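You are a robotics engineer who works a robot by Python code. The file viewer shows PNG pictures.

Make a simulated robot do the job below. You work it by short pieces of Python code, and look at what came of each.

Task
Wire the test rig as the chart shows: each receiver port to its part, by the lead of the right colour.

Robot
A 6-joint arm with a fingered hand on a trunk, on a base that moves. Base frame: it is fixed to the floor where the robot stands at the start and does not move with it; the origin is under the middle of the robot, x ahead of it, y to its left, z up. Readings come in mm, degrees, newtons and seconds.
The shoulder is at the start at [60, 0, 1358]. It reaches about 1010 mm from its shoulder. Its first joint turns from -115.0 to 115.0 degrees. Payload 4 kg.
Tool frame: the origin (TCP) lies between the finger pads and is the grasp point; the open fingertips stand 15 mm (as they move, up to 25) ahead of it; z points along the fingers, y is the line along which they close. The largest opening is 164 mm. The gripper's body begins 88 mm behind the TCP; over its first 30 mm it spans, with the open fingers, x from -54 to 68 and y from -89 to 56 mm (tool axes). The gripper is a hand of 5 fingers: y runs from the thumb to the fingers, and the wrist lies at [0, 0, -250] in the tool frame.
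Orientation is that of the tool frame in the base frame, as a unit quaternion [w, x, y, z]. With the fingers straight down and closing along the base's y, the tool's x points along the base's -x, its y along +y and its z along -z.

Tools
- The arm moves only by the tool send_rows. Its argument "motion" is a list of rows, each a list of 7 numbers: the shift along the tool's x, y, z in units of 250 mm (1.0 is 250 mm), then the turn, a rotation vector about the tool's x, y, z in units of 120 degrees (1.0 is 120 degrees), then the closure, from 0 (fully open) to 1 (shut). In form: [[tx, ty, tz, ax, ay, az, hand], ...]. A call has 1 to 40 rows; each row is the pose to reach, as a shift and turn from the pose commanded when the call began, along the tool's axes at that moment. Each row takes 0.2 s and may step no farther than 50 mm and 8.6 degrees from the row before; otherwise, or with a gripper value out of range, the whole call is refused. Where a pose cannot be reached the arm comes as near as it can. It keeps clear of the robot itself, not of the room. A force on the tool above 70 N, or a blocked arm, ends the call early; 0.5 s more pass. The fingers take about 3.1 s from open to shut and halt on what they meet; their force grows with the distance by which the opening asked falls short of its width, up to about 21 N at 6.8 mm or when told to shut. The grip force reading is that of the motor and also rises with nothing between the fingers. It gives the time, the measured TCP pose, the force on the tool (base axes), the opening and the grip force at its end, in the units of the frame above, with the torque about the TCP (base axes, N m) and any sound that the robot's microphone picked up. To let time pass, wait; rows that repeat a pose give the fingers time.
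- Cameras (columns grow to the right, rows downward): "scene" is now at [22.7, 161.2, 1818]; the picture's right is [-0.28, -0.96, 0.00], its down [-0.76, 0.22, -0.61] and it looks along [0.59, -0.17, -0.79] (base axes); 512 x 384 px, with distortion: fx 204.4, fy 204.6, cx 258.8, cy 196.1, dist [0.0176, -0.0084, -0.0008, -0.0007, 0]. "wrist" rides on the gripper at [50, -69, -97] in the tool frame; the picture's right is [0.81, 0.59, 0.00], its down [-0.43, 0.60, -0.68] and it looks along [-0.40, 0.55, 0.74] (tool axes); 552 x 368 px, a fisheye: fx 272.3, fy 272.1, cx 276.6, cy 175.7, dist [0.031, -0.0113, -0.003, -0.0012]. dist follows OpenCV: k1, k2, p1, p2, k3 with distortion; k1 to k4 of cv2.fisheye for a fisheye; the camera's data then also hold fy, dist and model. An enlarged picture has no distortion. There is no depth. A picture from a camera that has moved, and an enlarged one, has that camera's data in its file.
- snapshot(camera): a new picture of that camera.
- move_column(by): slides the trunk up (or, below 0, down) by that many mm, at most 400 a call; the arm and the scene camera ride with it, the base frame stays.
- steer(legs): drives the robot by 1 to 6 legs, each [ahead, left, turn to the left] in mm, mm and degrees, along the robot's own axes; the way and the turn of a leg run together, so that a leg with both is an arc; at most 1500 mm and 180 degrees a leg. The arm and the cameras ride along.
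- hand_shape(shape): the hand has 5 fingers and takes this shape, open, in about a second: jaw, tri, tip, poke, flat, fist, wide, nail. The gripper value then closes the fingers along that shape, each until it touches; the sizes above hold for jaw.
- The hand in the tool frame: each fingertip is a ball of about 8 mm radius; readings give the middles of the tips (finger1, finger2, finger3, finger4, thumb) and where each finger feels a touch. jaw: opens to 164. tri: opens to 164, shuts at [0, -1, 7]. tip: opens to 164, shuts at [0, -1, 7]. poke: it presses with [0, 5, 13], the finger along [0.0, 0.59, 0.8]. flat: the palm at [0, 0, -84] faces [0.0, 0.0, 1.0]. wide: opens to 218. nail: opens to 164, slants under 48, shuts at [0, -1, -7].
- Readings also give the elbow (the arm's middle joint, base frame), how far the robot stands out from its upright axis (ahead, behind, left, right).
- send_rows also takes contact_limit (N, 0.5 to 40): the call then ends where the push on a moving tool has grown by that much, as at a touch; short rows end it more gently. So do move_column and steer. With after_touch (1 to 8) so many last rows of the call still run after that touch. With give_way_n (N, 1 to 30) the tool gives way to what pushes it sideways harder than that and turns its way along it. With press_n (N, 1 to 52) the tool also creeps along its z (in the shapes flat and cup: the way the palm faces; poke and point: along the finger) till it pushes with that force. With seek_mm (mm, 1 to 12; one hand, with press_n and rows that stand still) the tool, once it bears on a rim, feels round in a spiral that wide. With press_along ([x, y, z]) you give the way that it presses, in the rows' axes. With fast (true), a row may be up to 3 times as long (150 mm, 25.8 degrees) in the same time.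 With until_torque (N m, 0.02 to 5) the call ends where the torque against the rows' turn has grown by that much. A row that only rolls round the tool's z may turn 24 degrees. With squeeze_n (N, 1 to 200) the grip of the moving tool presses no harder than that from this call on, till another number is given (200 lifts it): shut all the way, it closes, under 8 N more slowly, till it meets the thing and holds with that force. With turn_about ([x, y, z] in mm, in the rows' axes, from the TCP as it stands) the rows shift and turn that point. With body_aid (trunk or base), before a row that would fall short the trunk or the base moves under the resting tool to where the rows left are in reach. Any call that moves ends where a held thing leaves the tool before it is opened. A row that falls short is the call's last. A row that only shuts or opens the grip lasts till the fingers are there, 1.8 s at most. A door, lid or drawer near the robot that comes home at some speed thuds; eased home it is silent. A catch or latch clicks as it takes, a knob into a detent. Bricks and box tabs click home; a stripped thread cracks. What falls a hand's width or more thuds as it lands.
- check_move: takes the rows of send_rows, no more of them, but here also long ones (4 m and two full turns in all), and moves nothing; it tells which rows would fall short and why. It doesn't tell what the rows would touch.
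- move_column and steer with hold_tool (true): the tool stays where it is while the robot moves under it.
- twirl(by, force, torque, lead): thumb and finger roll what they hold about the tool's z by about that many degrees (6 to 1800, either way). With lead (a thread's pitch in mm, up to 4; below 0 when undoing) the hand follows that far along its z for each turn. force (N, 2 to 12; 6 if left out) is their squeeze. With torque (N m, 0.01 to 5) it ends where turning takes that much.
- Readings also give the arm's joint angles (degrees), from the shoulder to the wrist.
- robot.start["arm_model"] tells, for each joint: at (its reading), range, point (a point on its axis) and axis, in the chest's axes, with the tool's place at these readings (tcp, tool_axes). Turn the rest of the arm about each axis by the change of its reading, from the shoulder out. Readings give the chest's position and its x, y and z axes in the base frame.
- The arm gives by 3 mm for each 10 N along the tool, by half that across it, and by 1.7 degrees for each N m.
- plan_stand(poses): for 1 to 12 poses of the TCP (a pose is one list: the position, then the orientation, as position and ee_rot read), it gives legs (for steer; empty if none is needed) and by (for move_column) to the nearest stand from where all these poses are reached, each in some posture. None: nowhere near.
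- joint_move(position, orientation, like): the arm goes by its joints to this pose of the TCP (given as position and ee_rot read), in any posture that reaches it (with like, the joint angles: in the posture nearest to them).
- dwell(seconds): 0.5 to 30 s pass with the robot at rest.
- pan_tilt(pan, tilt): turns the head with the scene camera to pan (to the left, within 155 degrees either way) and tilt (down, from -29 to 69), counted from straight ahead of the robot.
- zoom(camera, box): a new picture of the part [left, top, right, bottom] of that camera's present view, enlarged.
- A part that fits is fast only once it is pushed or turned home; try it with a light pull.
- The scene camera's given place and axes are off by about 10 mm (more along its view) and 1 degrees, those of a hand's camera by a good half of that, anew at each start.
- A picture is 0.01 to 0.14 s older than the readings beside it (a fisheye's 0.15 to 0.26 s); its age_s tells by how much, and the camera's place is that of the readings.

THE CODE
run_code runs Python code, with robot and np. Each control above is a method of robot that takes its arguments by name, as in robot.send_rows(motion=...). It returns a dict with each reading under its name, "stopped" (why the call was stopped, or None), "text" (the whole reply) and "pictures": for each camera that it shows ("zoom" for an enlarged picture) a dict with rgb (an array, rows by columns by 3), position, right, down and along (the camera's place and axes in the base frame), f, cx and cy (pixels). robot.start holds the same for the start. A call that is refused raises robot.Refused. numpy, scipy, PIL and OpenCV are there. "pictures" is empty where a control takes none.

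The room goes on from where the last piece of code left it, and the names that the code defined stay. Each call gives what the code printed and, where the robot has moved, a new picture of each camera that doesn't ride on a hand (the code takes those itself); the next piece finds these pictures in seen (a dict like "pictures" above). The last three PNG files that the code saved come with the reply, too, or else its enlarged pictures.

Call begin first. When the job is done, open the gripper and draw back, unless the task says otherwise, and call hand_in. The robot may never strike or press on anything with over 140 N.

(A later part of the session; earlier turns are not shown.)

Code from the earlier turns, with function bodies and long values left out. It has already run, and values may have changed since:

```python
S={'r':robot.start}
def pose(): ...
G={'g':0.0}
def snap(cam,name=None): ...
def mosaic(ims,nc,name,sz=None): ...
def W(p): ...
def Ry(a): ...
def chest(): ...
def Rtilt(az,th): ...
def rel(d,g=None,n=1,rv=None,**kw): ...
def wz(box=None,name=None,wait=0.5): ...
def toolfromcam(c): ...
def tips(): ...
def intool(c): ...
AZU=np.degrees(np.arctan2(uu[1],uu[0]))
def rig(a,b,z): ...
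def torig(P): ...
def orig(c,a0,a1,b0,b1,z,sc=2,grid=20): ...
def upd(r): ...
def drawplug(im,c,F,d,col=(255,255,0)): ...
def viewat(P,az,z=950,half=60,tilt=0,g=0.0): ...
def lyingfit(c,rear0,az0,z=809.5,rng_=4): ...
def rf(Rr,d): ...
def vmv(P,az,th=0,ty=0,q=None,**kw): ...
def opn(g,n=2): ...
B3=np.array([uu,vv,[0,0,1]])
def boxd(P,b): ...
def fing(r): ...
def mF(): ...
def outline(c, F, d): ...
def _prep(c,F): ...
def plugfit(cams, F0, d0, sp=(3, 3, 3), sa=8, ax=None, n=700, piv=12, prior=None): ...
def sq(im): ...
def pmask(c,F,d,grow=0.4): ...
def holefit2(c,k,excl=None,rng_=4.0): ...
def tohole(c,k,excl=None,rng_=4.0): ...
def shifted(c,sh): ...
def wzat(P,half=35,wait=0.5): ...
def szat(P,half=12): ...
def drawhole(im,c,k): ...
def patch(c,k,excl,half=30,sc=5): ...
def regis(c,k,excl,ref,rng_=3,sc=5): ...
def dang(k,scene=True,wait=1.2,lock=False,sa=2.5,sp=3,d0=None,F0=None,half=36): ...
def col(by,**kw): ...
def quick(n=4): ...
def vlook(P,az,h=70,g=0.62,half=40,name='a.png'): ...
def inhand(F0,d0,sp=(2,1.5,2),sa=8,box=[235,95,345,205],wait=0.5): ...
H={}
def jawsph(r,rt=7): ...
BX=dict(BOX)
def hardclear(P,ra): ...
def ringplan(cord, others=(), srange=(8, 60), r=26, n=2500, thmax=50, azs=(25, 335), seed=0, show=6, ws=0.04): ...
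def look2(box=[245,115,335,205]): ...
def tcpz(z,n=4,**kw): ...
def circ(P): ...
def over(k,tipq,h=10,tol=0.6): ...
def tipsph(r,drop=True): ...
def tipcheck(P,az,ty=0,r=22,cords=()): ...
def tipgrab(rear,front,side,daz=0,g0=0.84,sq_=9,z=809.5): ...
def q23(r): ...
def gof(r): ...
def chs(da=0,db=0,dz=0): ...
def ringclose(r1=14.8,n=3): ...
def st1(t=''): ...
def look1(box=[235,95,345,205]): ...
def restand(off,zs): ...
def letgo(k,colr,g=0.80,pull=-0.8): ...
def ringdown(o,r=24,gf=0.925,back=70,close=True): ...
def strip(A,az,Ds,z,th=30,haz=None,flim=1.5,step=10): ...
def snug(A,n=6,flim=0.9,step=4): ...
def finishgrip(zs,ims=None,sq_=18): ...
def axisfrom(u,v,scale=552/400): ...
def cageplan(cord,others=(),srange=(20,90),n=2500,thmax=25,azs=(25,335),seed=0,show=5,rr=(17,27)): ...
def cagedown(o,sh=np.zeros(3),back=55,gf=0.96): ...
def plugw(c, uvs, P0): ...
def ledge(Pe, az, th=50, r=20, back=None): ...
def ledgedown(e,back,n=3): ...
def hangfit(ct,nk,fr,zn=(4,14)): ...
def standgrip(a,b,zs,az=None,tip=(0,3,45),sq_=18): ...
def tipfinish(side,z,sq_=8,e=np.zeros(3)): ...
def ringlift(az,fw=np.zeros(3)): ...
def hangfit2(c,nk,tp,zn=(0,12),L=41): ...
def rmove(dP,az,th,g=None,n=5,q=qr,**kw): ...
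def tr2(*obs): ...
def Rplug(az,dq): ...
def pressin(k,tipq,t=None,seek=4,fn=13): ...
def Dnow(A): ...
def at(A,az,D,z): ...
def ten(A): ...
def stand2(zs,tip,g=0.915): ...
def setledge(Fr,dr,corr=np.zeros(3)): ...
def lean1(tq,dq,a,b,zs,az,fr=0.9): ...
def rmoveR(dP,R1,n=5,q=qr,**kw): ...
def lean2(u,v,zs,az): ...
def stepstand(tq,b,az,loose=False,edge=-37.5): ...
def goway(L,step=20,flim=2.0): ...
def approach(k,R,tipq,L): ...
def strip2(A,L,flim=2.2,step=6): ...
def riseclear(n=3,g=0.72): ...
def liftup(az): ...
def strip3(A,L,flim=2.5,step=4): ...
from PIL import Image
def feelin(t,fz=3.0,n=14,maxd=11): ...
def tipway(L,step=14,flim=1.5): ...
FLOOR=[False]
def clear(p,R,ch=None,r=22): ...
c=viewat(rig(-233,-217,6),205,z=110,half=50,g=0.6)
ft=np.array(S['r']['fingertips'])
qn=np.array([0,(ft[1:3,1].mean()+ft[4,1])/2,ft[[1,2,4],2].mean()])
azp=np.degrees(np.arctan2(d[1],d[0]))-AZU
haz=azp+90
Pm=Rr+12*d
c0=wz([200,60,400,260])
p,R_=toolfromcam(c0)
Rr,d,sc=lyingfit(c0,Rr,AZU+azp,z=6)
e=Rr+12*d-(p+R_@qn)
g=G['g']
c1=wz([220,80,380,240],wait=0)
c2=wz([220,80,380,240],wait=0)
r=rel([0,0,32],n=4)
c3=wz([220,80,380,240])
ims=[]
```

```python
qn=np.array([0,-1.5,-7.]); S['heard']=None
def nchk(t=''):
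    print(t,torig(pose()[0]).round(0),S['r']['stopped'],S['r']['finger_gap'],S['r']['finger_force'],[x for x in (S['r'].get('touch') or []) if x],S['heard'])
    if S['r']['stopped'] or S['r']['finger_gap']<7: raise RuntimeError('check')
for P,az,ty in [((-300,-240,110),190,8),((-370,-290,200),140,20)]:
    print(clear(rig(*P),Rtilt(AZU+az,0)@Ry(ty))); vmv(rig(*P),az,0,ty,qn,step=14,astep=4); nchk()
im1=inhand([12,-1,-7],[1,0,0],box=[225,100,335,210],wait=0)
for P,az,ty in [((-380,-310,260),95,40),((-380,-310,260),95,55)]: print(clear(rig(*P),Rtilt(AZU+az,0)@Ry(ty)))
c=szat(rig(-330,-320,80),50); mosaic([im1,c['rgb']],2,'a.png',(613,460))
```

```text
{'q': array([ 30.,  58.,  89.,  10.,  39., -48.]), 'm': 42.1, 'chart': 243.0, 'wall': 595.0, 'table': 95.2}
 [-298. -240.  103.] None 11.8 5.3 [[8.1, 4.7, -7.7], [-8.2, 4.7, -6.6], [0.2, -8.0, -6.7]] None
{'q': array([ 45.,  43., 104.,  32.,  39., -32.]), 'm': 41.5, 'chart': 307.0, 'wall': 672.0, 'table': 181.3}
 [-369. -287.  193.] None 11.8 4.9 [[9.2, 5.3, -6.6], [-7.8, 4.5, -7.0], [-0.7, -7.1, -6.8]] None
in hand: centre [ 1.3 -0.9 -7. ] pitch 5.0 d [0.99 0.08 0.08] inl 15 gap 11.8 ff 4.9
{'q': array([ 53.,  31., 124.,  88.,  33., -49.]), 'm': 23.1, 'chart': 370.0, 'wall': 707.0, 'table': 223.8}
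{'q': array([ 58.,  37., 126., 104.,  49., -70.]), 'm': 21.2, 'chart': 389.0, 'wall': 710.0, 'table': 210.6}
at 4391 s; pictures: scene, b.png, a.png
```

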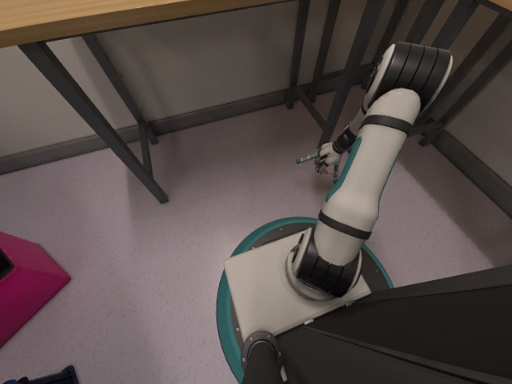

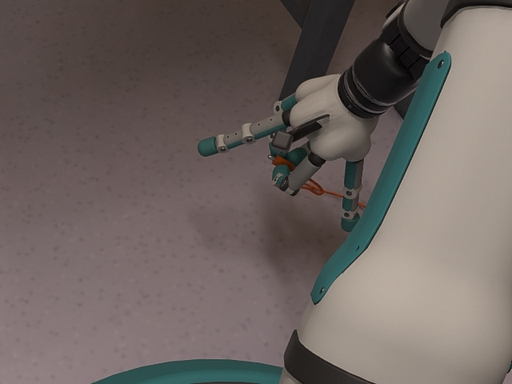

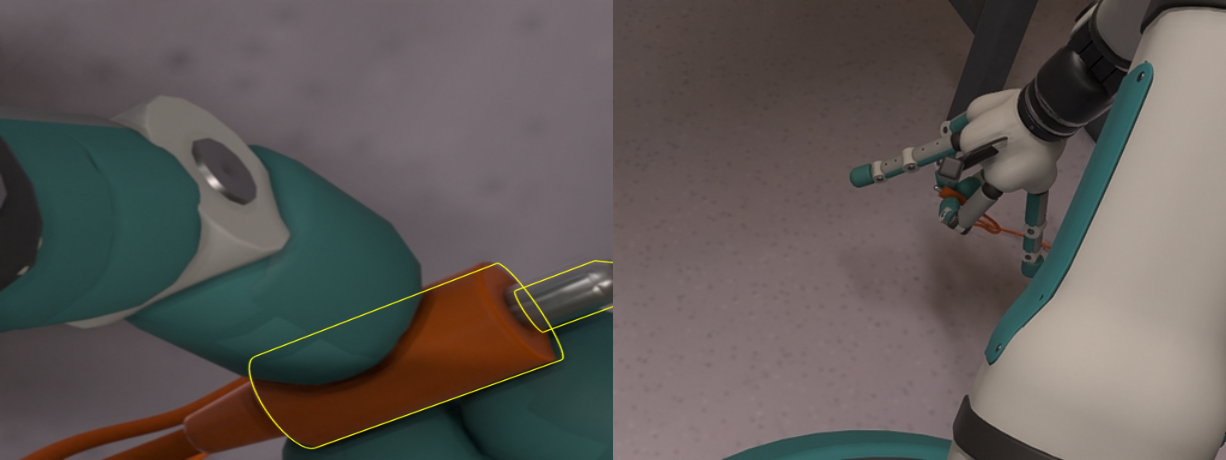

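```python
for P,az,ty in [((-410,-340,290),100,38),((-410,-350,350),95,50)]:
    print(clear(rig(*P),Rtilt(AZU+az,0)@Ry(ty))); vmv(rig(*P),az,0,ty,qn,step=14,astep=4); nchk()
r=col(130); nchk()
im1=inhand([12,-1,-7],[1,0,0],box=[225,100,335,210],wait=1.0); print(torig(tips()).round(0))
w=wz([0,0,551,367],wait=0); c=szat(rig(-410,-350,250),60); mosaic([im1,w['rgb'],c['rgb']],3,'a.png',(500,460))
```

```text
{'q': array([ 58.,  28., 120.,  69.,  38., -38.]), 'm': 26.6, 'chart': 392.0, 'wall': 738.0, 'table': 191.0}
 [-404. -340.  285.] None 11.9 5.2 [[8.3, 5.0, -7.0], [-8.1, 3.6, -6.6], [-0.3, -8.1, -7.0]] None
{'q': array([ 63.,  23., 124.,  81.,  46., -46.]), 'm': 22.9, 'chart': 418.0, 'wall': 739.0, 'table': 185.9}
 [-405. -349.  347.] None 12.2 4.8 [[8.2, 5.2, -7.5], [-7.9, 3.7, -7.0], [-0.4, -7.7, -6.8]] None
 [-405. -348.  475.] None 12.2 5.4 [[7.7, 4.9, -7.1], [-7.3, 4.2, -7.4], [0.0, -8.1, -5.9]] None
in hand: centre [ 1.  -1.6 -7.5] pitch -1.0 d [ 1.    0.01 -0.01] inl 23 gap 12.2 ff 5.3
[[-345. -310.  549.]
 [-405. -359.  487.]
 [-415. -360.  474.]
 [-474. -322.  398.]
 [-412. -336.  481.]]
at 4403 s; pictures: scene, b.png, a.png
```

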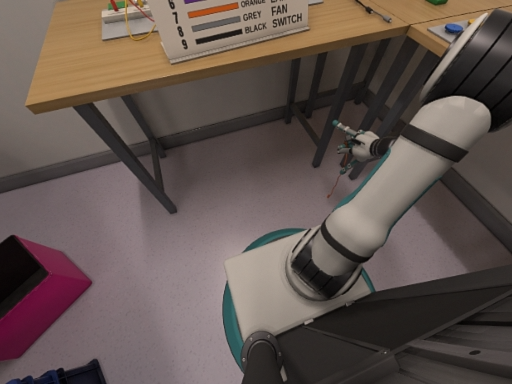

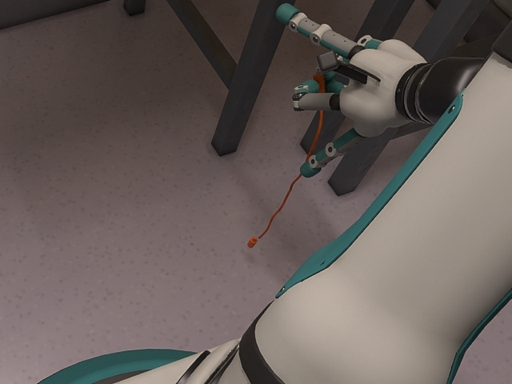

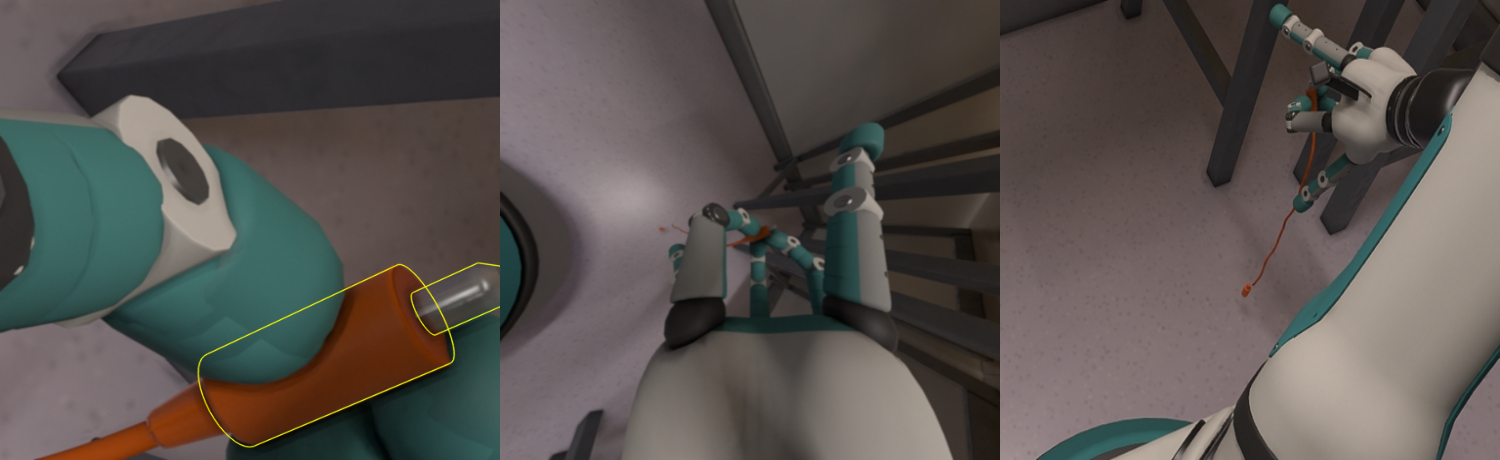

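```python
for d in (400,390):
    r=col(d); nchk()
FLOOR[0]=False
vmv(rig(-410,-395,1315),95,0,50,qn,step=14); nchk()
im1=inhand([12,-1,-7],[1,0,0],box=[225,100,335,210],wait=0.5); print(S['r']['trunk travel left (down, up)'],torig(chest()[0]))
c=szat(rig(-410,-395,1050),70); mosaic([im1,c['rgb']],2,'a.png',(600,460))
PL=[((130,-405,1290),95,50),((125,-405,1235),95,50),((0,-405,1125),95,45),((-120,-405,1025),95,40),((-185,-375,965),100,35),((-180,-325,920),105,28),((-125,-315,865),95,15),((-75,-318,830),90,0)]
for P,az,ty in PL: print(P,clear(rig(*P),Rtilt(AZU+az,0)@Ry(ty),chs(da=390)))
```

```text
[-406. -350.  874.] None 11.5 4.8 [[8.2, 5.0, -6.5], [-8.1, 5.0, -7.2], [0.3, -6.7, -6.7]] None
 [-406. -350. 1265.] None 11.9 5.1 [[7.5, 4.8, -7.0], [-7.5, 4.7, -7.8], [0.6, -7.2, -6.4]] None
 [-406. -395. 1312.] None 11.9 5.4 [[8.5, 4.9, -6.6], [-7.0, 4.5, -7.5], [0.3, -7.2, -6.8]] None
in hand: centre [ 0.6 -0.9 -6.3] pitch 1.0 d [1.   0.04 0.01] inl 15 gap 11.9 ff 5.3
[-967.0, 23.0] [-850.85   12.08 1438.1 ]
(130, -405, 1290) {'q': array([ 51.,  35.,  99.,  75.,  41., -25.]), 'm': 39.5, 'chart': 287.0, 'wall': 199.0, 'table': 461.5}
(125, -405, 1235) {'q': array([ 52.,  41.,  99.,  82.,  41., -34.]), 'm': 40.4, 'chart': 254.0, 'wall': 204.0, 'table': 406.5}
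(0, -405, 1125) {'q': array([ 62.,  47., 109.,  86.,  41., -54.]), 'm': 38.5, 'chart': 148.0, 'wall': 328.0, 'table': 297.3}
(-120, -405, 1025) {'q': array([ 74.,  57., 110.,  85.,  39., -69.]), 'm': 37.1, 'chart': 119.0, 'wall': 447.0, 'table': 198.2}
(-185, -375, 965) {'q': array([ 79.,  63., 110.,  81.,  36., -78.]), 'm': 32.9, 'chart': 122.0, 'wall': 512.0, 'table': 139.3}
(-180, -325, 920) {'q': array([ 73.,  66., 113.,  90.,  28., -88.]), 'm': 34.2, 'chart': 71.0, 'wall': 504.0, 'table': 96.0}
(-125, -315, 865) {'q': array([ 57.,  72., 107., 114.,  15., -86.]), 'm': 40.3, 'chart': 7.0, 'wall': 433.0, 'table': 44.8}
(-75, -318, 830) {'q': array([45., 79., 91.,  0., 10., 45.]), 'm': 56.0, 'chart': 49.0, 'wall': 356.0, 'table': 15.0}
at 4420 s; pictures: scene, b.png, a.png
```

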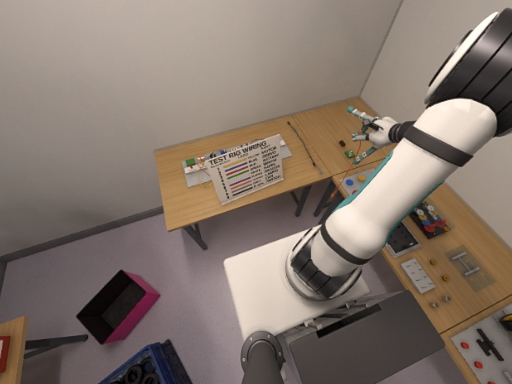

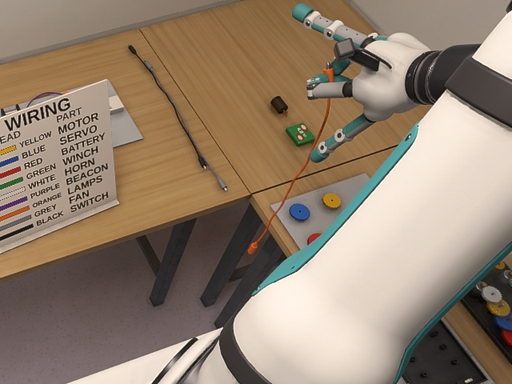

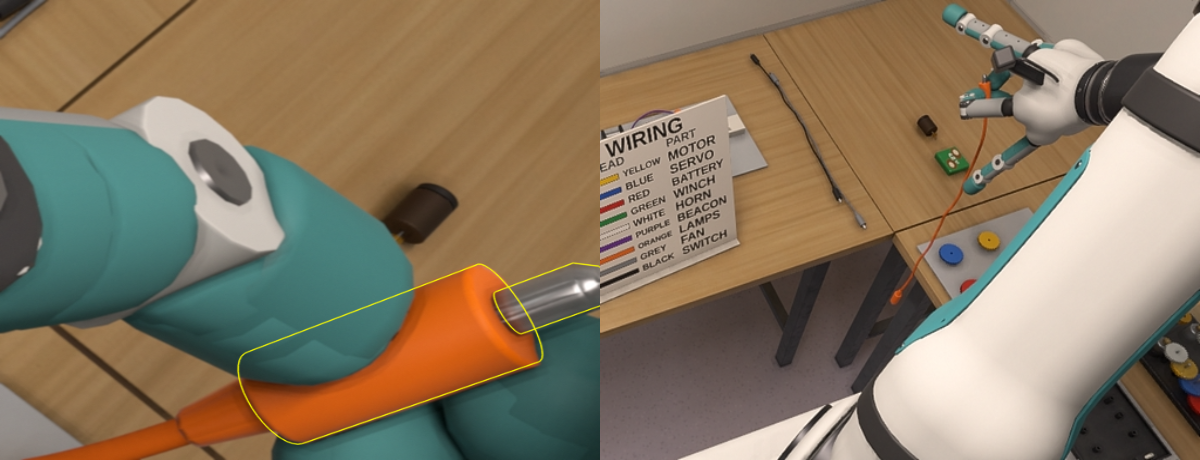

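```python
r=upd(robot.steer(legs=[[392,0,0]])); print(r['robot x, y, heading'],torig(chest()[0])); nchk()
vmv(rig(135,-412,1290),95,0,50,qn,step=12); nchk(); upd(robot.dwell(seconds=2.0))
im1=inhand([12,-1,-7],[1,0,0],box=[225,100,335,210],wait=0); w=wz([120,120,360,360],wait=0)
c=szat(rig(120,-405,900),45); mosaic([im1,w['rgb'],c['rgb']],3,'a.png',(500,460))
```

```text
[198.5, 4.5, 12.8] [-464.25    9.63 1438.5 ]
 [ -16. -396. 1313.] None 11.8 4.9 [[7.8, 3.7, -6.9], [-8.7, 4.3, -7.1], [-0.3, -7.8, -6.8]] None
 [ 141. -413. 1284.] None 12.2 4.9 [[8.7, 3.4, -6.8], [-8.1, 4.4, -7.3], [-0.6, -7.8, -6.1]] None
in hand: centre [ 0.8 -1.3 -6.6] pitch -1.0 d [ 1.    0.   -0.02] inl 15 gap 11.5 ff 5.4
at 4430 s; pictures: scene, b.png, a.png
```

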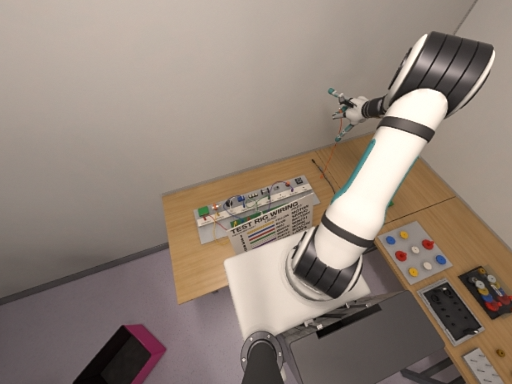

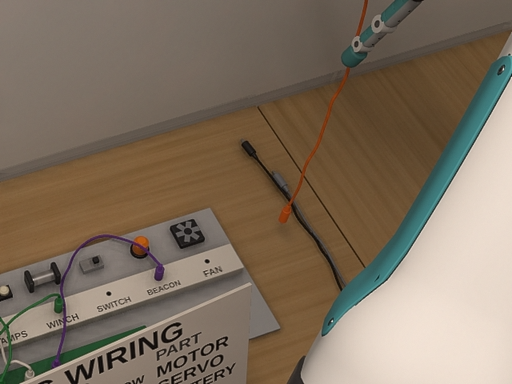

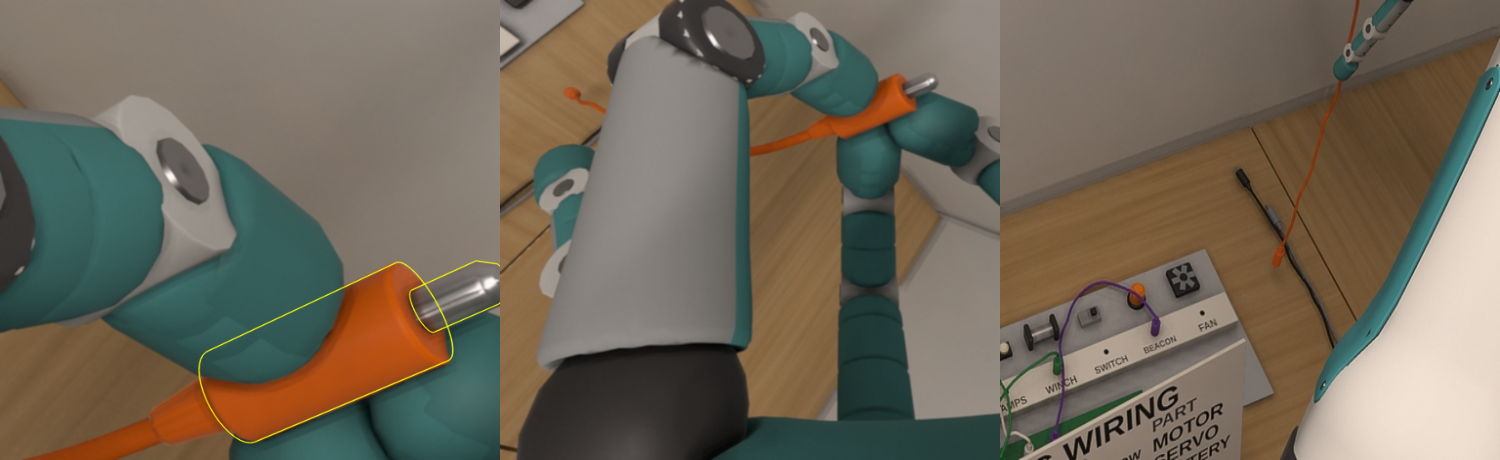

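```python
Pb,e=tr2((c,285,213),(w,79.5,112.8)); print(Pb,e)
P0=torig(pose()[0]+pose()[1]@qn); print(P0)
db=-405-Pb[1]; dz=(Pb[2]-20)-803; print(db,dz)
a0,b0,z0=P0[0],P0[1]+db,P0[2]-dz
for P,az,ty in [((a0,b0,z0+12),95,50),((a0-12,b0,z0-8),95,50),((a0-60,b0,z0-42),95,50),((a0-150,b0-5,z0-115),95,47)]:
    vmv(rig(*P),az,0,ty,qn,step=10); nchk()
c=szat(rig(50,-405,880),45)
```

```text
[  89.  -414.9  886.8] [0.9 0.9]
[ 135.12 -412.2  1288.51]
9.899999999999977 63.799999999999955
 [ 139. -404. 1232.] None 11.5 5.1 [[8.3, 4.7, -6.8], [-8.4, 4.0, -6.6], [-0.1, -7.6, -7.4]] None
 [ 130. -403. 1212.] None 11.2 5.2 [[7.0, 3.8, -6.8], [-8.1, 4.3, -6.0], [0.3, -8.3, -6.1]] None
 [  82. -401. 1179.] None 11.2 4.8 [[7.8, 3.5, -6.7], [-8.0, 4.1, -6.4], [0.1, -8.3, -5.7]] None
 [ -12. -410. 1104.] None 11.9 5.2 [[7.8, 3.9, -6.8], [-7.9, 4.1, -6.2], [-0.2, -7.8, -6.9]] None
at 4438 s; pictures: scene, b.png
```

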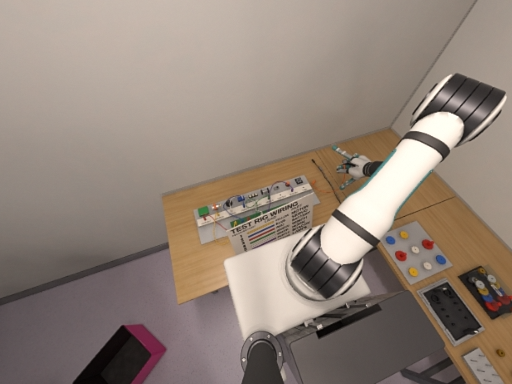

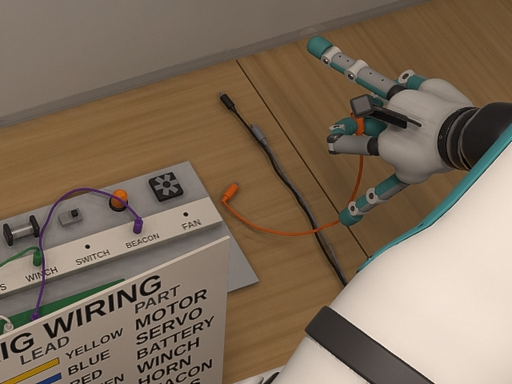

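```python
ims=[]
for P,az,ty in [((-100,-425,1030),100,42),((-170,-415,965),115,35)]:
    vmv(rig(*P),az,0,ty,qn,step=10); nchk()
w=wz([0,0,551,367],wait=0.5); c=szat(rig(0,-405,850),50); mosaic([w['rgb'],c['rgb']],2,'a.png',(700,525))
Image.fromarray(orig(W(snap('wrist')),-280,180,-520,-220,805,sc=1.6,grid=40)).save('o.png')
```

```text
[ -92. -425. 1027.] None 11.9 5.0 [[8.0, 3.9, -7.1], [-8.4, 4.1, -6.2], [0.4, -8.1, -6.4]] None
 [-166. -415.  956.] None 11.8 5.3 [[7.8, 4.1, -6.8], [-8.3, 4.0, -5.4], [0.0, -8.1, -5.6]] None
at 4447 s; pictures: scene, b.png, a.png, o.png
```

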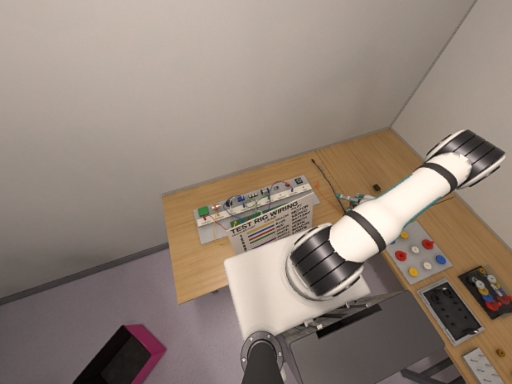

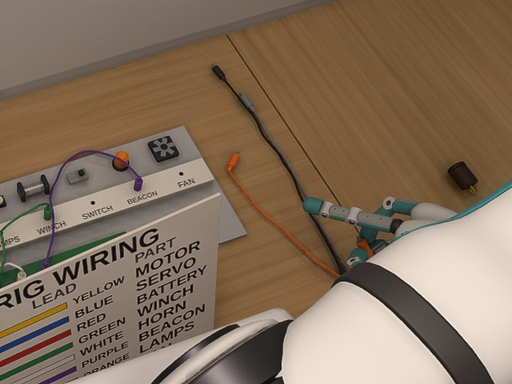

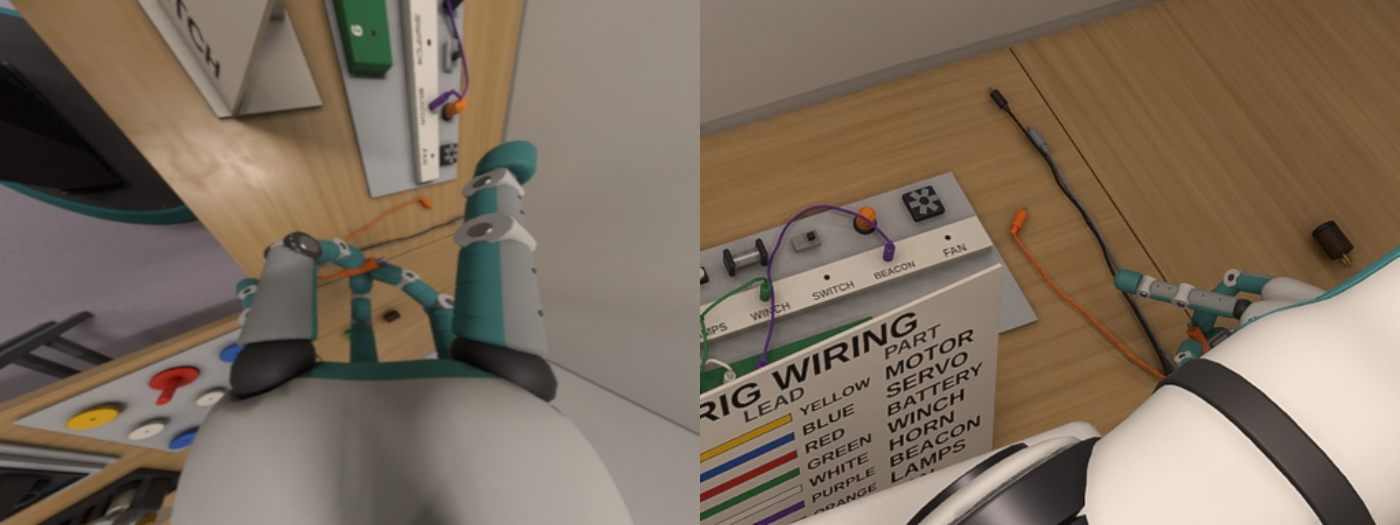

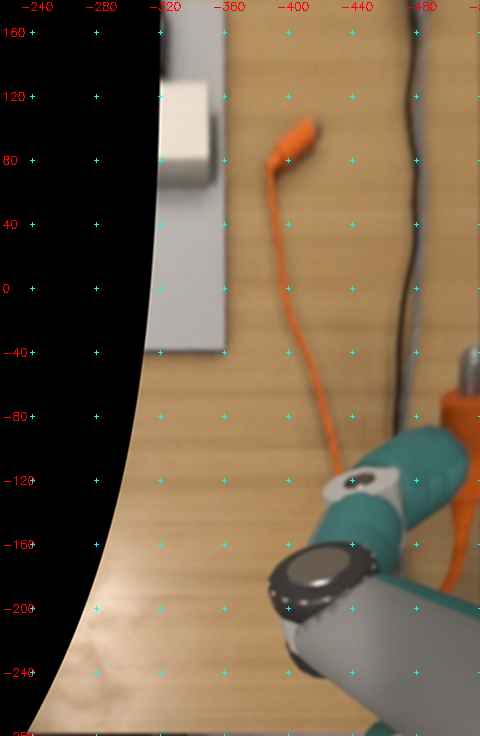

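```python
for P,az,ty in [((-160,-370,905),120,22),((-130,-340,860),110,8),((-90,-338,838),95,0)]:
    print(clear(rig(*P),Rtilt(AZU+az,0)@Ry(ty))); vmv(rig(*P),az,0,ty,qn,step=10,astep=4); nchk()
w=W(snap('wrist')); print(torig(tips()).round(0)); c=szat(rig(-20,-380,820),40); mosaic([w['rgb'],c['rgb']],2,'a.png',(750,520))
```

```text
{'q': array([ 69.,  69., 100.,  58.,  26., -65.]), 'm': 43.1, 'chart': 86.0, 'wall': 471.0, 'table': 82.7}
 [-158. -371.  900.] None 11.4 5.1 [[8.2, 3.9, -6.9], [-7.6, 3.8, -6.4], [0.4, -8.5, -6.2]] None
{'q': array([ 56.,  73., 100.,  58.,   9., -44.]), 'm': 46.9, 'chart': 20.0, 'wall': 436.0, 'table': 42.2}
 [-128. -340.  854.] None 11.4 4.4 [[7.1, 3.9, -6.6], [-7.3, 3.7, -5.8], [-0.1, -8.2, -6.7]] None
{'q': array([48., 78., 91.,  0., 11., 37.]), 'm': 55.7, 'chart': 69.0, 'wall': 377.0, 'table': 23.0}
 [ -90. -340.  830.] None 11.4 5.2 [[8.1, 4.4, -7.3], [-7.9, 4.4, -5.6], [-0.4, -7.4, -6.3]] None
[[   3. -299.  828.]
 [ -81. -349.  838.]
 [ -97. -351.  838.]
 [-195. -315.  832.]
 [ -91. -327.  838.]]
at 4455 s; pictures: scene, b.png, a.png
```

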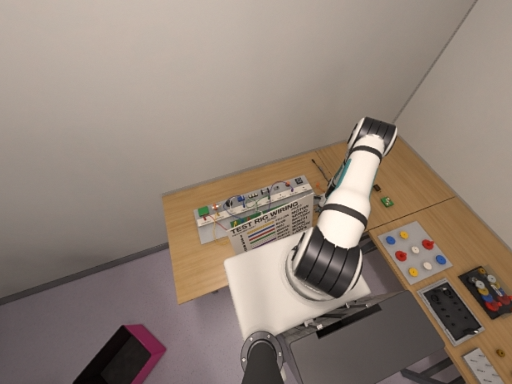

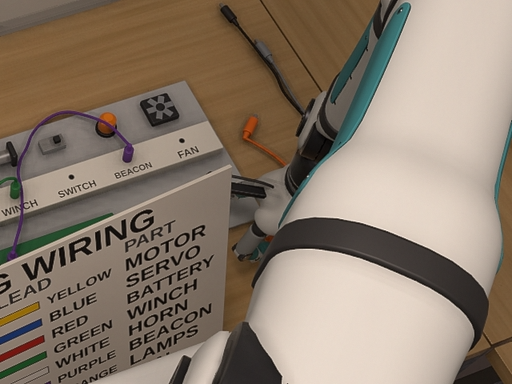

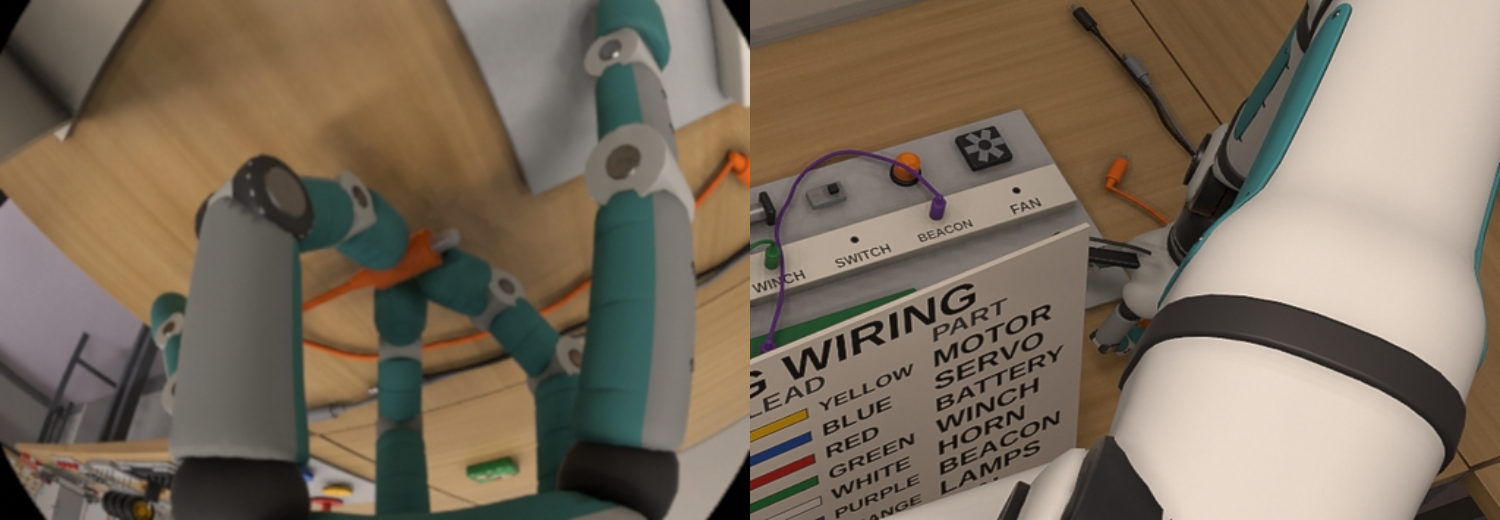

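```python
print(BX)
r=upd(robot.send_rows(motion=[[0,0,0,0,0,0,0.97]]*3,squeeze_n=5)); G['g']=0.97; print(r['fingertips']); nchk()
r=upd(robot.send_rows(motion=[[0,0,0,0,0,0,0.948]]*3,squeeze_n=5)); G['g']=0.948; print(r['fingertips']); nchk()
im1=inhand([12,-1,-7],[1,0,0],box=[225,100,335,210],wait=0.5); Image.fromarray(im1).save('a.png')
```

```text
{'rail': (58, 102, -340, 340, 826), 'recv': (-32, 23, -178, 178, 826), 'plate': (-36, 182, -357, 357, 808), 'battery': (122, 170, 274, 334, 827), 'motor': (127, 165, 205, 260, 846), 'horn': (124, 166, 130, 173, 820), 'servo': (135.5, 157, 57.5, 98, 829), 'lamps': (135, 156, -28, 28, 828), 'winch': (128, 163, -102, -50, 838), 'switch': (135, 156, -170, -133, 828), 'beacon': (132, 160, -242, -214, 836), 'fan': (124, 168, -326, -282, 820), 'bar': (134, 159, 61.5, 68, 838), 'pinion': (140, 152, 188, 205, 833), 'table': (-300, 345, -900, 521, 803)}
[[96.4, -32.3, 2.1], [8.2, 10.6, -8.2], [-8.6, 10.0, -7.6], [-102.1, -33.1, -1.8], [0.5, -13.1, -8.0]]
 [ -90. -340.  830.] None 11.7 4.8 [[8.6, 3.9, -6.4], [-8.1, 4.1, -6.5], [-0.1, -7.9, -7.4]] None
[[96.4, -32.3, 2.1], [8.2, 10.6, -8.2], [-9.2, 9.5, -7.8], [-102.1, -33.1, -1.8], [0.5, -13.1, -8.0]]
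 [ -90. -340.  830.] None 11.8 5.4 [[8.5, 4.0, -7.5], [-9.4, 3.8, -6.3], [0.0, -8.3, -7.6]] None
in hand: centre [ 1.  -2.6 -7.9] pitch -7.0 d [ 0.99 -0.06 -0.13] inl 20 gap 11.7 ff 5.2
at 4458 s; pictures: scene, a.png
```

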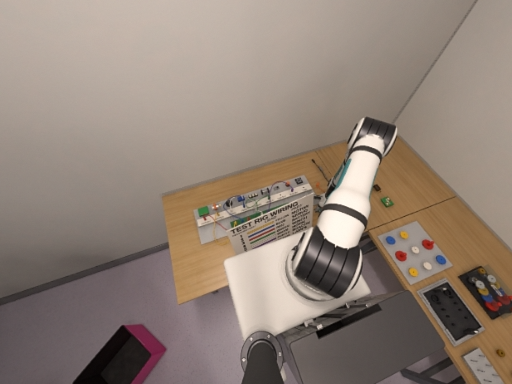

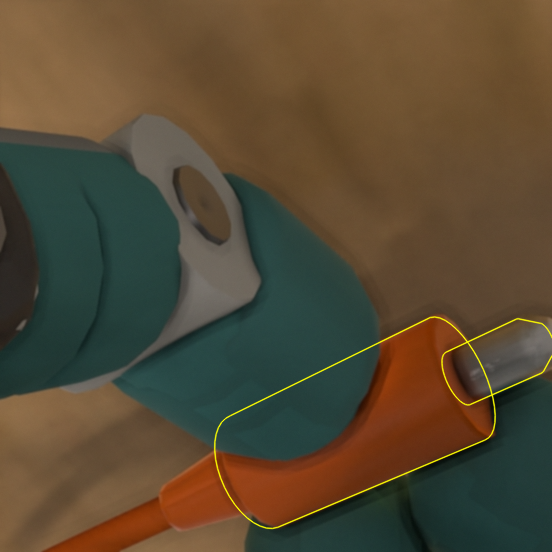

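```python
upd(robot.send_rows(motion=[[0,0,0,0,0,0,1.0]],squeeze_n=5)); G['g']=1.0
qc=np.array([1.0,-1.5,-7.])
for P,az in [((-60,-338,862),98),((20,-335,864),104),((82,-322,862),110),((71,-323,848),110)]:
    vmv(rig(*P),az,0,0,qc,step=10,astep=3); nchk()
im1=inhand([12,-1,-7],[1,0,0],box=[225,100,335,210],wait=0.5); p,R=toolfromcam(H['c']); F=p+R@H['F']; d=R@H['d']; print('front',torig(F),'rear',torig(F-24*d),B3@d); print(torig(tips()).round(0))
w=W(snap('wrist')); mosaic([im1,w['rgb']],2,'a.png',(700,500))
```

```text
[ -60. -339.  854.] None 11.9 4.6 [[8.3, 4.0, -7.0], [-8.0, 3.5, -5.9], [0.1, -6.5, -6.1]] None
 [  18. -337.  859.] None 11.8 5.0 [[8.0, 4.9, -6.6], [-8.2, 3.8, -6.4], [-0.3, -7.5, -6.5]] None
 [  81. -323.  855.] None 11.4 4.8 [[7.6, 4.3, -7.0], [-9.2, 5.1, -6.4], [0.6, -6.5, -6.0]] None
 [  72. -325.  840.] None 11.4 5.1 [[8.0, 3.8, -6.7], [-7.5, 4.1, -5.2], [-0.1, -7.2, -5.7]] None
in hand: centre [ 0.5 -1.  -5.4] pitch -2.0 d [ 1.    0.03 -0.04] inl 14 gap 11.4 ff 5.5
front [  83.14 -320.22  845.59] rear [  60.41 -327.89  844.77] [0.95 0.32 0.03]
[[ 151. -262.  838.]
 [  83. -333.  848.]
 [  67. -339.  848.]
 [ -36. -330.  843.]
 [  68. -313.  848.]]
at 4465 s; pictures: scene, a.png
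```

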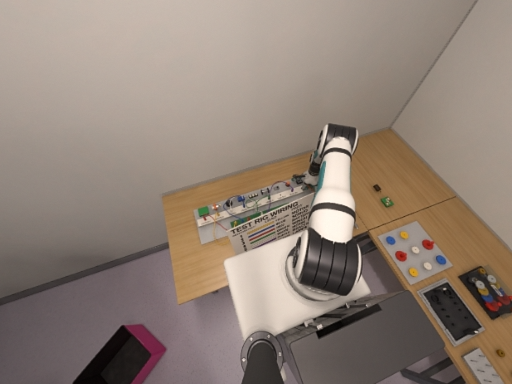

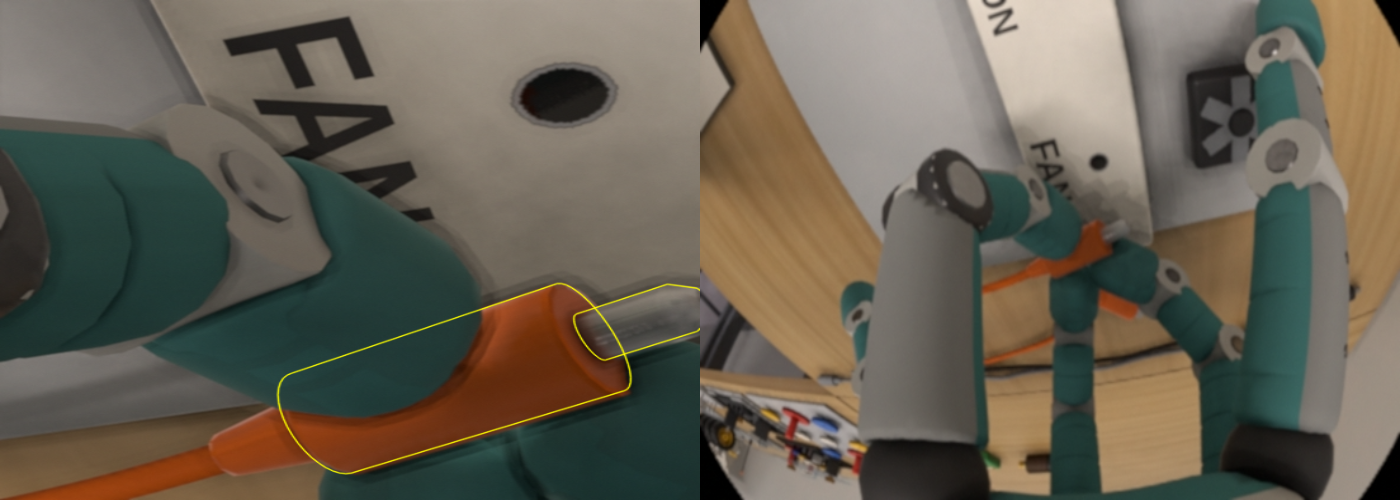

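```python
cr=B3.T@np.array([-1.0,3.0,0]); Fr=F+cr; Fr[2]=831.8; dr=d.copy(); dr[2]=0; dr/=np.linalg.norm(dr)
F,d=setledge(Fr,dr,cr); print(S['heard'])
```

```text
False [[  82.3 -330.5  833.2]
 [  67.8 -335.1  833.4]
 [  67.1 -310.3  833.6]] [0.01 0.49 0.16]
front [  78.73 -318.87  833.61] rear [  54.74 -318.34  833.61] neck [  45.74 -318.15  833.61] [ 1.   -0.02  0.  ] 44
None
at 4478 s; pictures: scene, a.png
```

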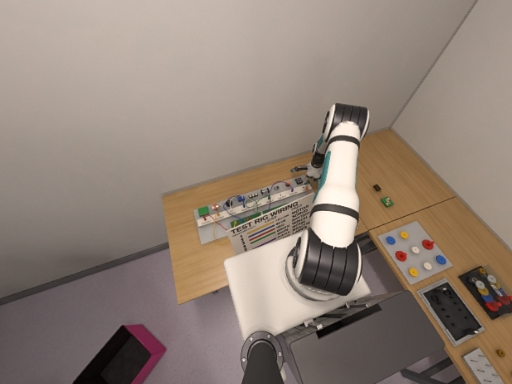

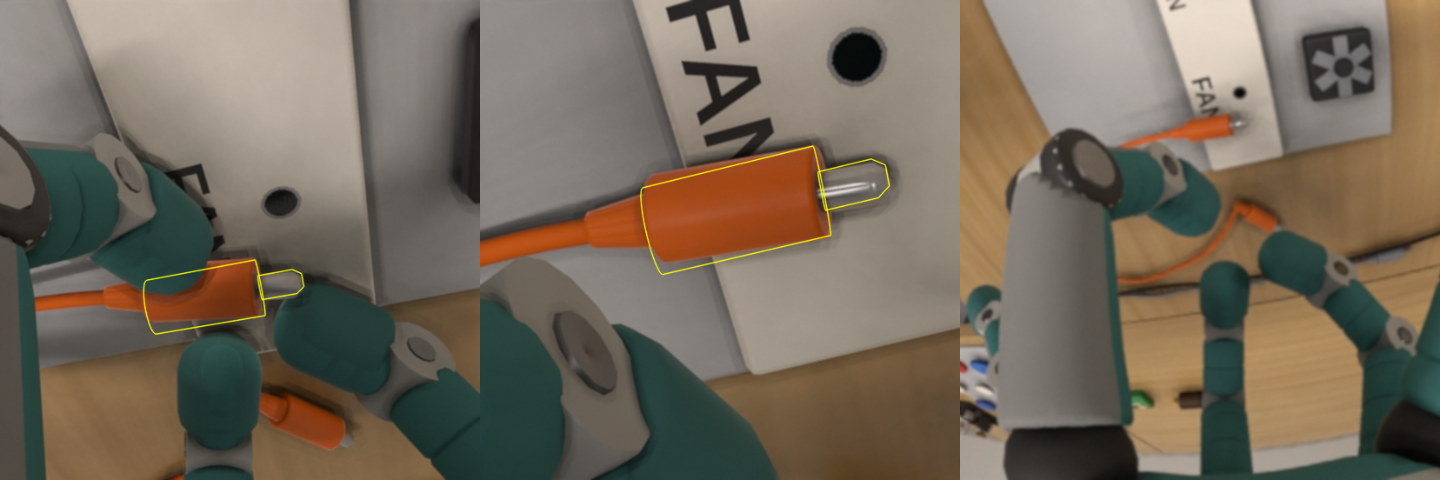

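```python
c_b=wzat(F-16*d,40,0); rel([0,0,40],n=3)
upd(robot.hand_shape(shape='jaw')); G['g']=0.0; opn(0.6,3)
cc=viewat(F-16*d,25,z=915,half=40,g=0.6)
F2,d2,inl=plugfit([c_b,cc],F-[0,0,1],d,sp=(3,3,3),sa=12); print('front',torig(F2),'rear',torig(F2-24*d2),'neck',torig(F2-33*d2),B3@d2,inl)
mosaic([drawplug(c_b['rgb'].copy(),c_b,F2,d2),drawplug(cc['rgb'].copy(),cc,F2,d2)],2,'a.png')
```

```text
front [  78.74 -317.48  836.67] rear [  55.11 -317.2   832.45] neck [  46.26 -317.09  830.86] [ 0.98 -0.01  0.18] 50
at 4486 s; pictures: scene, a.png
```

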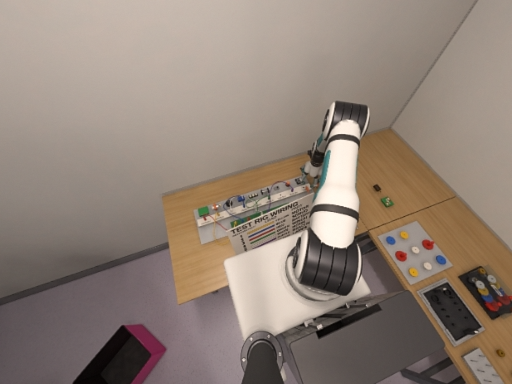

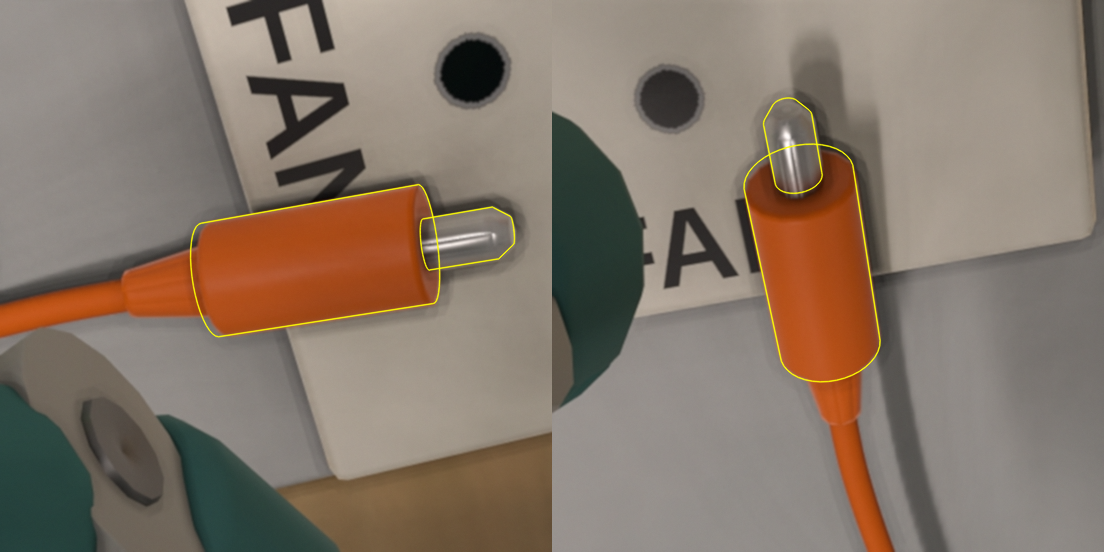

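```python
d=d2.copy(); d[2]=0; d/=np.linalg.norm(d); Pe=F2-33*d2-1.5*d; Pe[2]=822.0; azl=4
im0=ledge(Pe,azl,th=50,r=21); im1=ledgedown(H['e'],-d); print(torig(tips()).round(1)); mosaic([im0,im1],2,'a.png')
```

```text
{'q': array([ 52.,  90.,  84., 120.,  47.,   6.]), 'm': 33.8, 'chart': 63.0, 'wall': 278.0, 'table': 13.8}
rest [  2.09  -1.27 -23.06]
False 3.5 [-0.06 -0.22  0.33] None
False -1.4 [ 0.2  -0.21  0.08] None
[[  61.4 -339.5  839.5]
 [  46.2 -331.7  820.1]
 [  43.7 -306.2  820.4]
 [  58.3 -297.1  838.6]
 [  70.1 -317.   850.3]]
at 4498 s; pictures: scene, a.png
```

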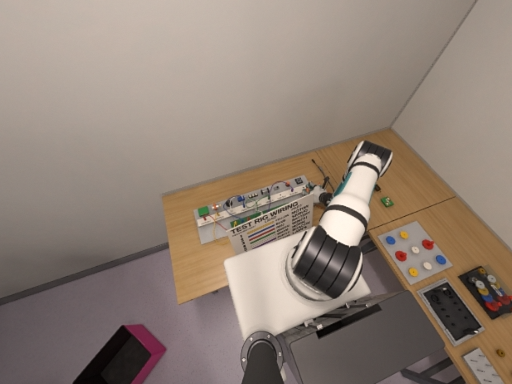

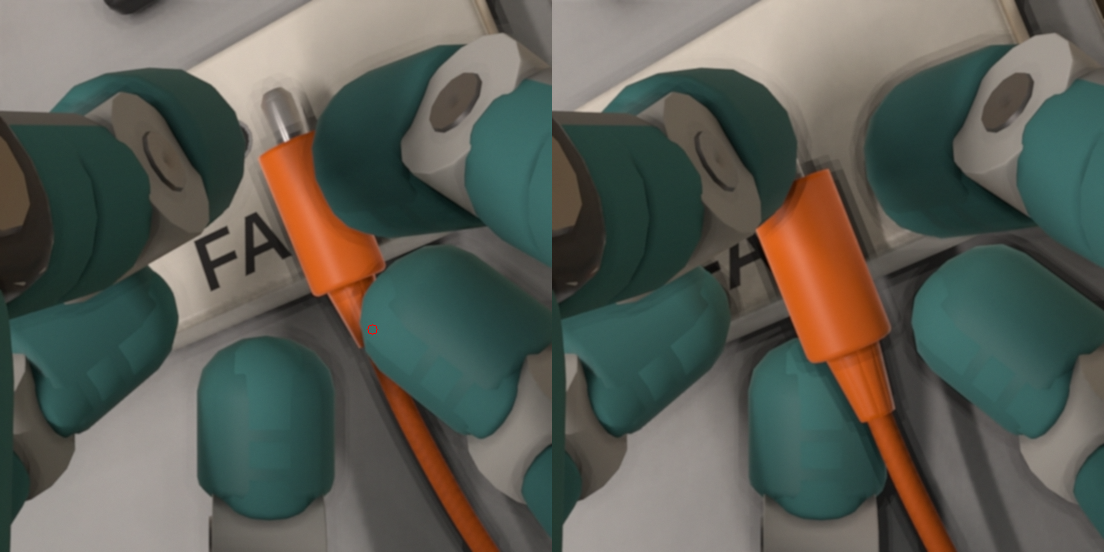

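```python
ringlift(azl,fw=-1.0*d+np.array([0,0,1.0])); print(torig(pose()[0]),S['heard'])
```

```text
closed None 15.9 3.0 [[5.6, -3.1, 6.7], [3.4, 5.1, 3.8], [-3.9, 5.1, 3.8], [-7.1, -3.2, 5.8], [-0.5, -8.9, 7.7]] [[7.5, 10.0, 5.3], [-0.3, -13.6, 5.2]]
[0.08 0.22 0.43]
lifted None 15.6 3.1 [[5.9, -3.1, 5.7], [3.8, 4.2, 5.1], [-3.3, 6.1, 5.7], [-6.5, -3.2, 6.1], [-0.4, -9.2, 6.6]] [[7.5, 10.0, 5.3], [-0.2, -13.1, 5.2]]
upright None 15.6 2.7 [[5.2, -2.4, 5.6], [4.2, 4.9, 4.8], [-3.8, 5.9, 5.0], [-7.5, -3.9, 5.7], [-0.9, -9.2, 7.0]] [[7.5, 10.0, 5.3], [-0.2, -13.1, 5.2]]
[  56.36 -316.02  900.  ] None
at 4507 s; pictures: scene, a.png
```

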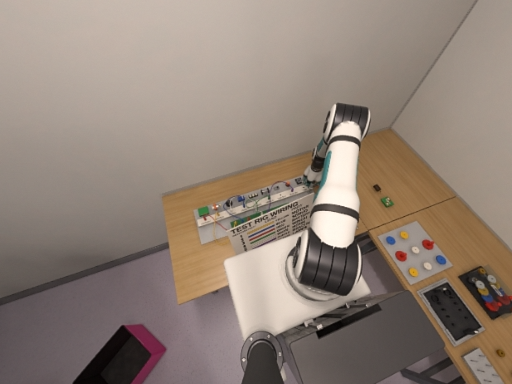

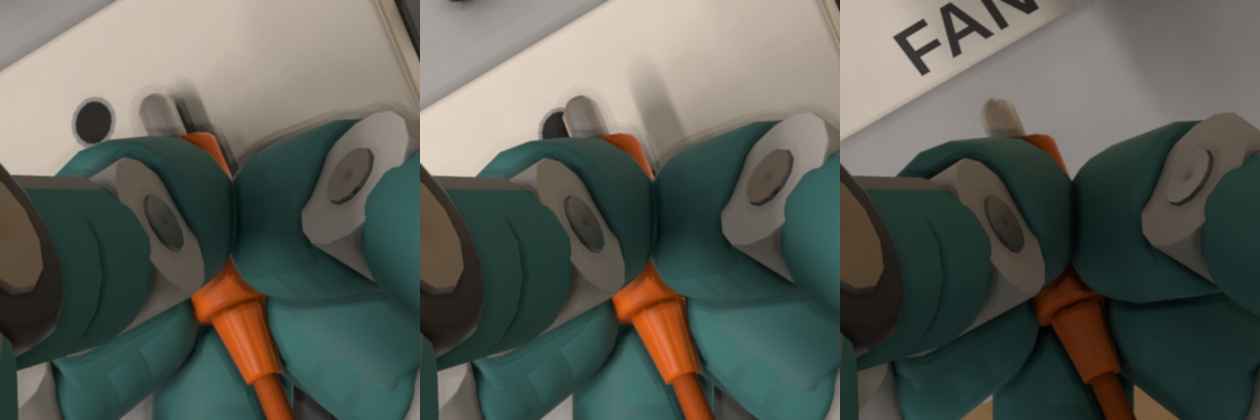

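```python
c=wz([235,95,345,205]); out=hangfit2(c,(343,494),(204,131),zn=(-10,0),L=42)
ct=intool(c); F_,d_,inl=plugfit([ct],np.array([-1,-11,21.]),np.array([0,-0.6,0.8]),sp=(2,3,3),sa=8); print(F_.round(1),d_.round(2),inl,'tip',(F_+9*d_).round(1),'axis at ring',(F_+d_*(6-F_[2])/d_[2]).round(1))
Image.fromarray(drawplug(c['rgb'].copy(),ct,F_,d_)).save('a.png')
```

```text
neck [  2.3   2.7 -10. ] tip [  2.5 -20.5  25. ] d [ 0.01 -0.55  0.83] | world tip [  75.7 -315.4  876. ] dir [ 0.55  0.04 -0.83]
neck [ 1.3  4.5 -8. ] tip [  2.1 -20.   26.1] d [ 0.02 -0.58  0.81] | world tip [  75.2 -315.1  875. ] dir [ 0.58  0.03 -0.81]
neck [ 0.3  6.4 -6. ] tip [  1.8 -19.6  27. ] d [ 0.04 -0.62  0.79] | world tip [  74.8 -314.8  874. ] dir [ 0.62  0.01 -0.79]
neck [-0.7  8.2 -4. ] tip [  1.5 -19.3  27.7] d [ 0.05 -0.65  0.76] | world tip [  74.4 -314.5  873.3] dir [ 0.65 -0.   -0.76]
neck [-1.7 10.  -2. ] tip [  1.4 -19.1  28.2] d [ 0.07 -0.69  0.72] | world tip [  74.2 -314.4  872.8] dir [ 0.69 -0.02 -0.72]
neck [-2.7 11.8  0. ] tip [  1.4 -19.   28.2] d [ 0.1  -0.73  0.67] | world tip [  74.2 -314.4  872.8] dir [ 0.74 -0.04 -0.67]
[  0.4 -13.   22.1] [ 0.02 -0.61  0.8 ] 17 tip [  0.6 -18.5  29.2] axis at ring [-0.2 -0.8  6. ]
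at 4508 s; pictures: scene, a.png
```

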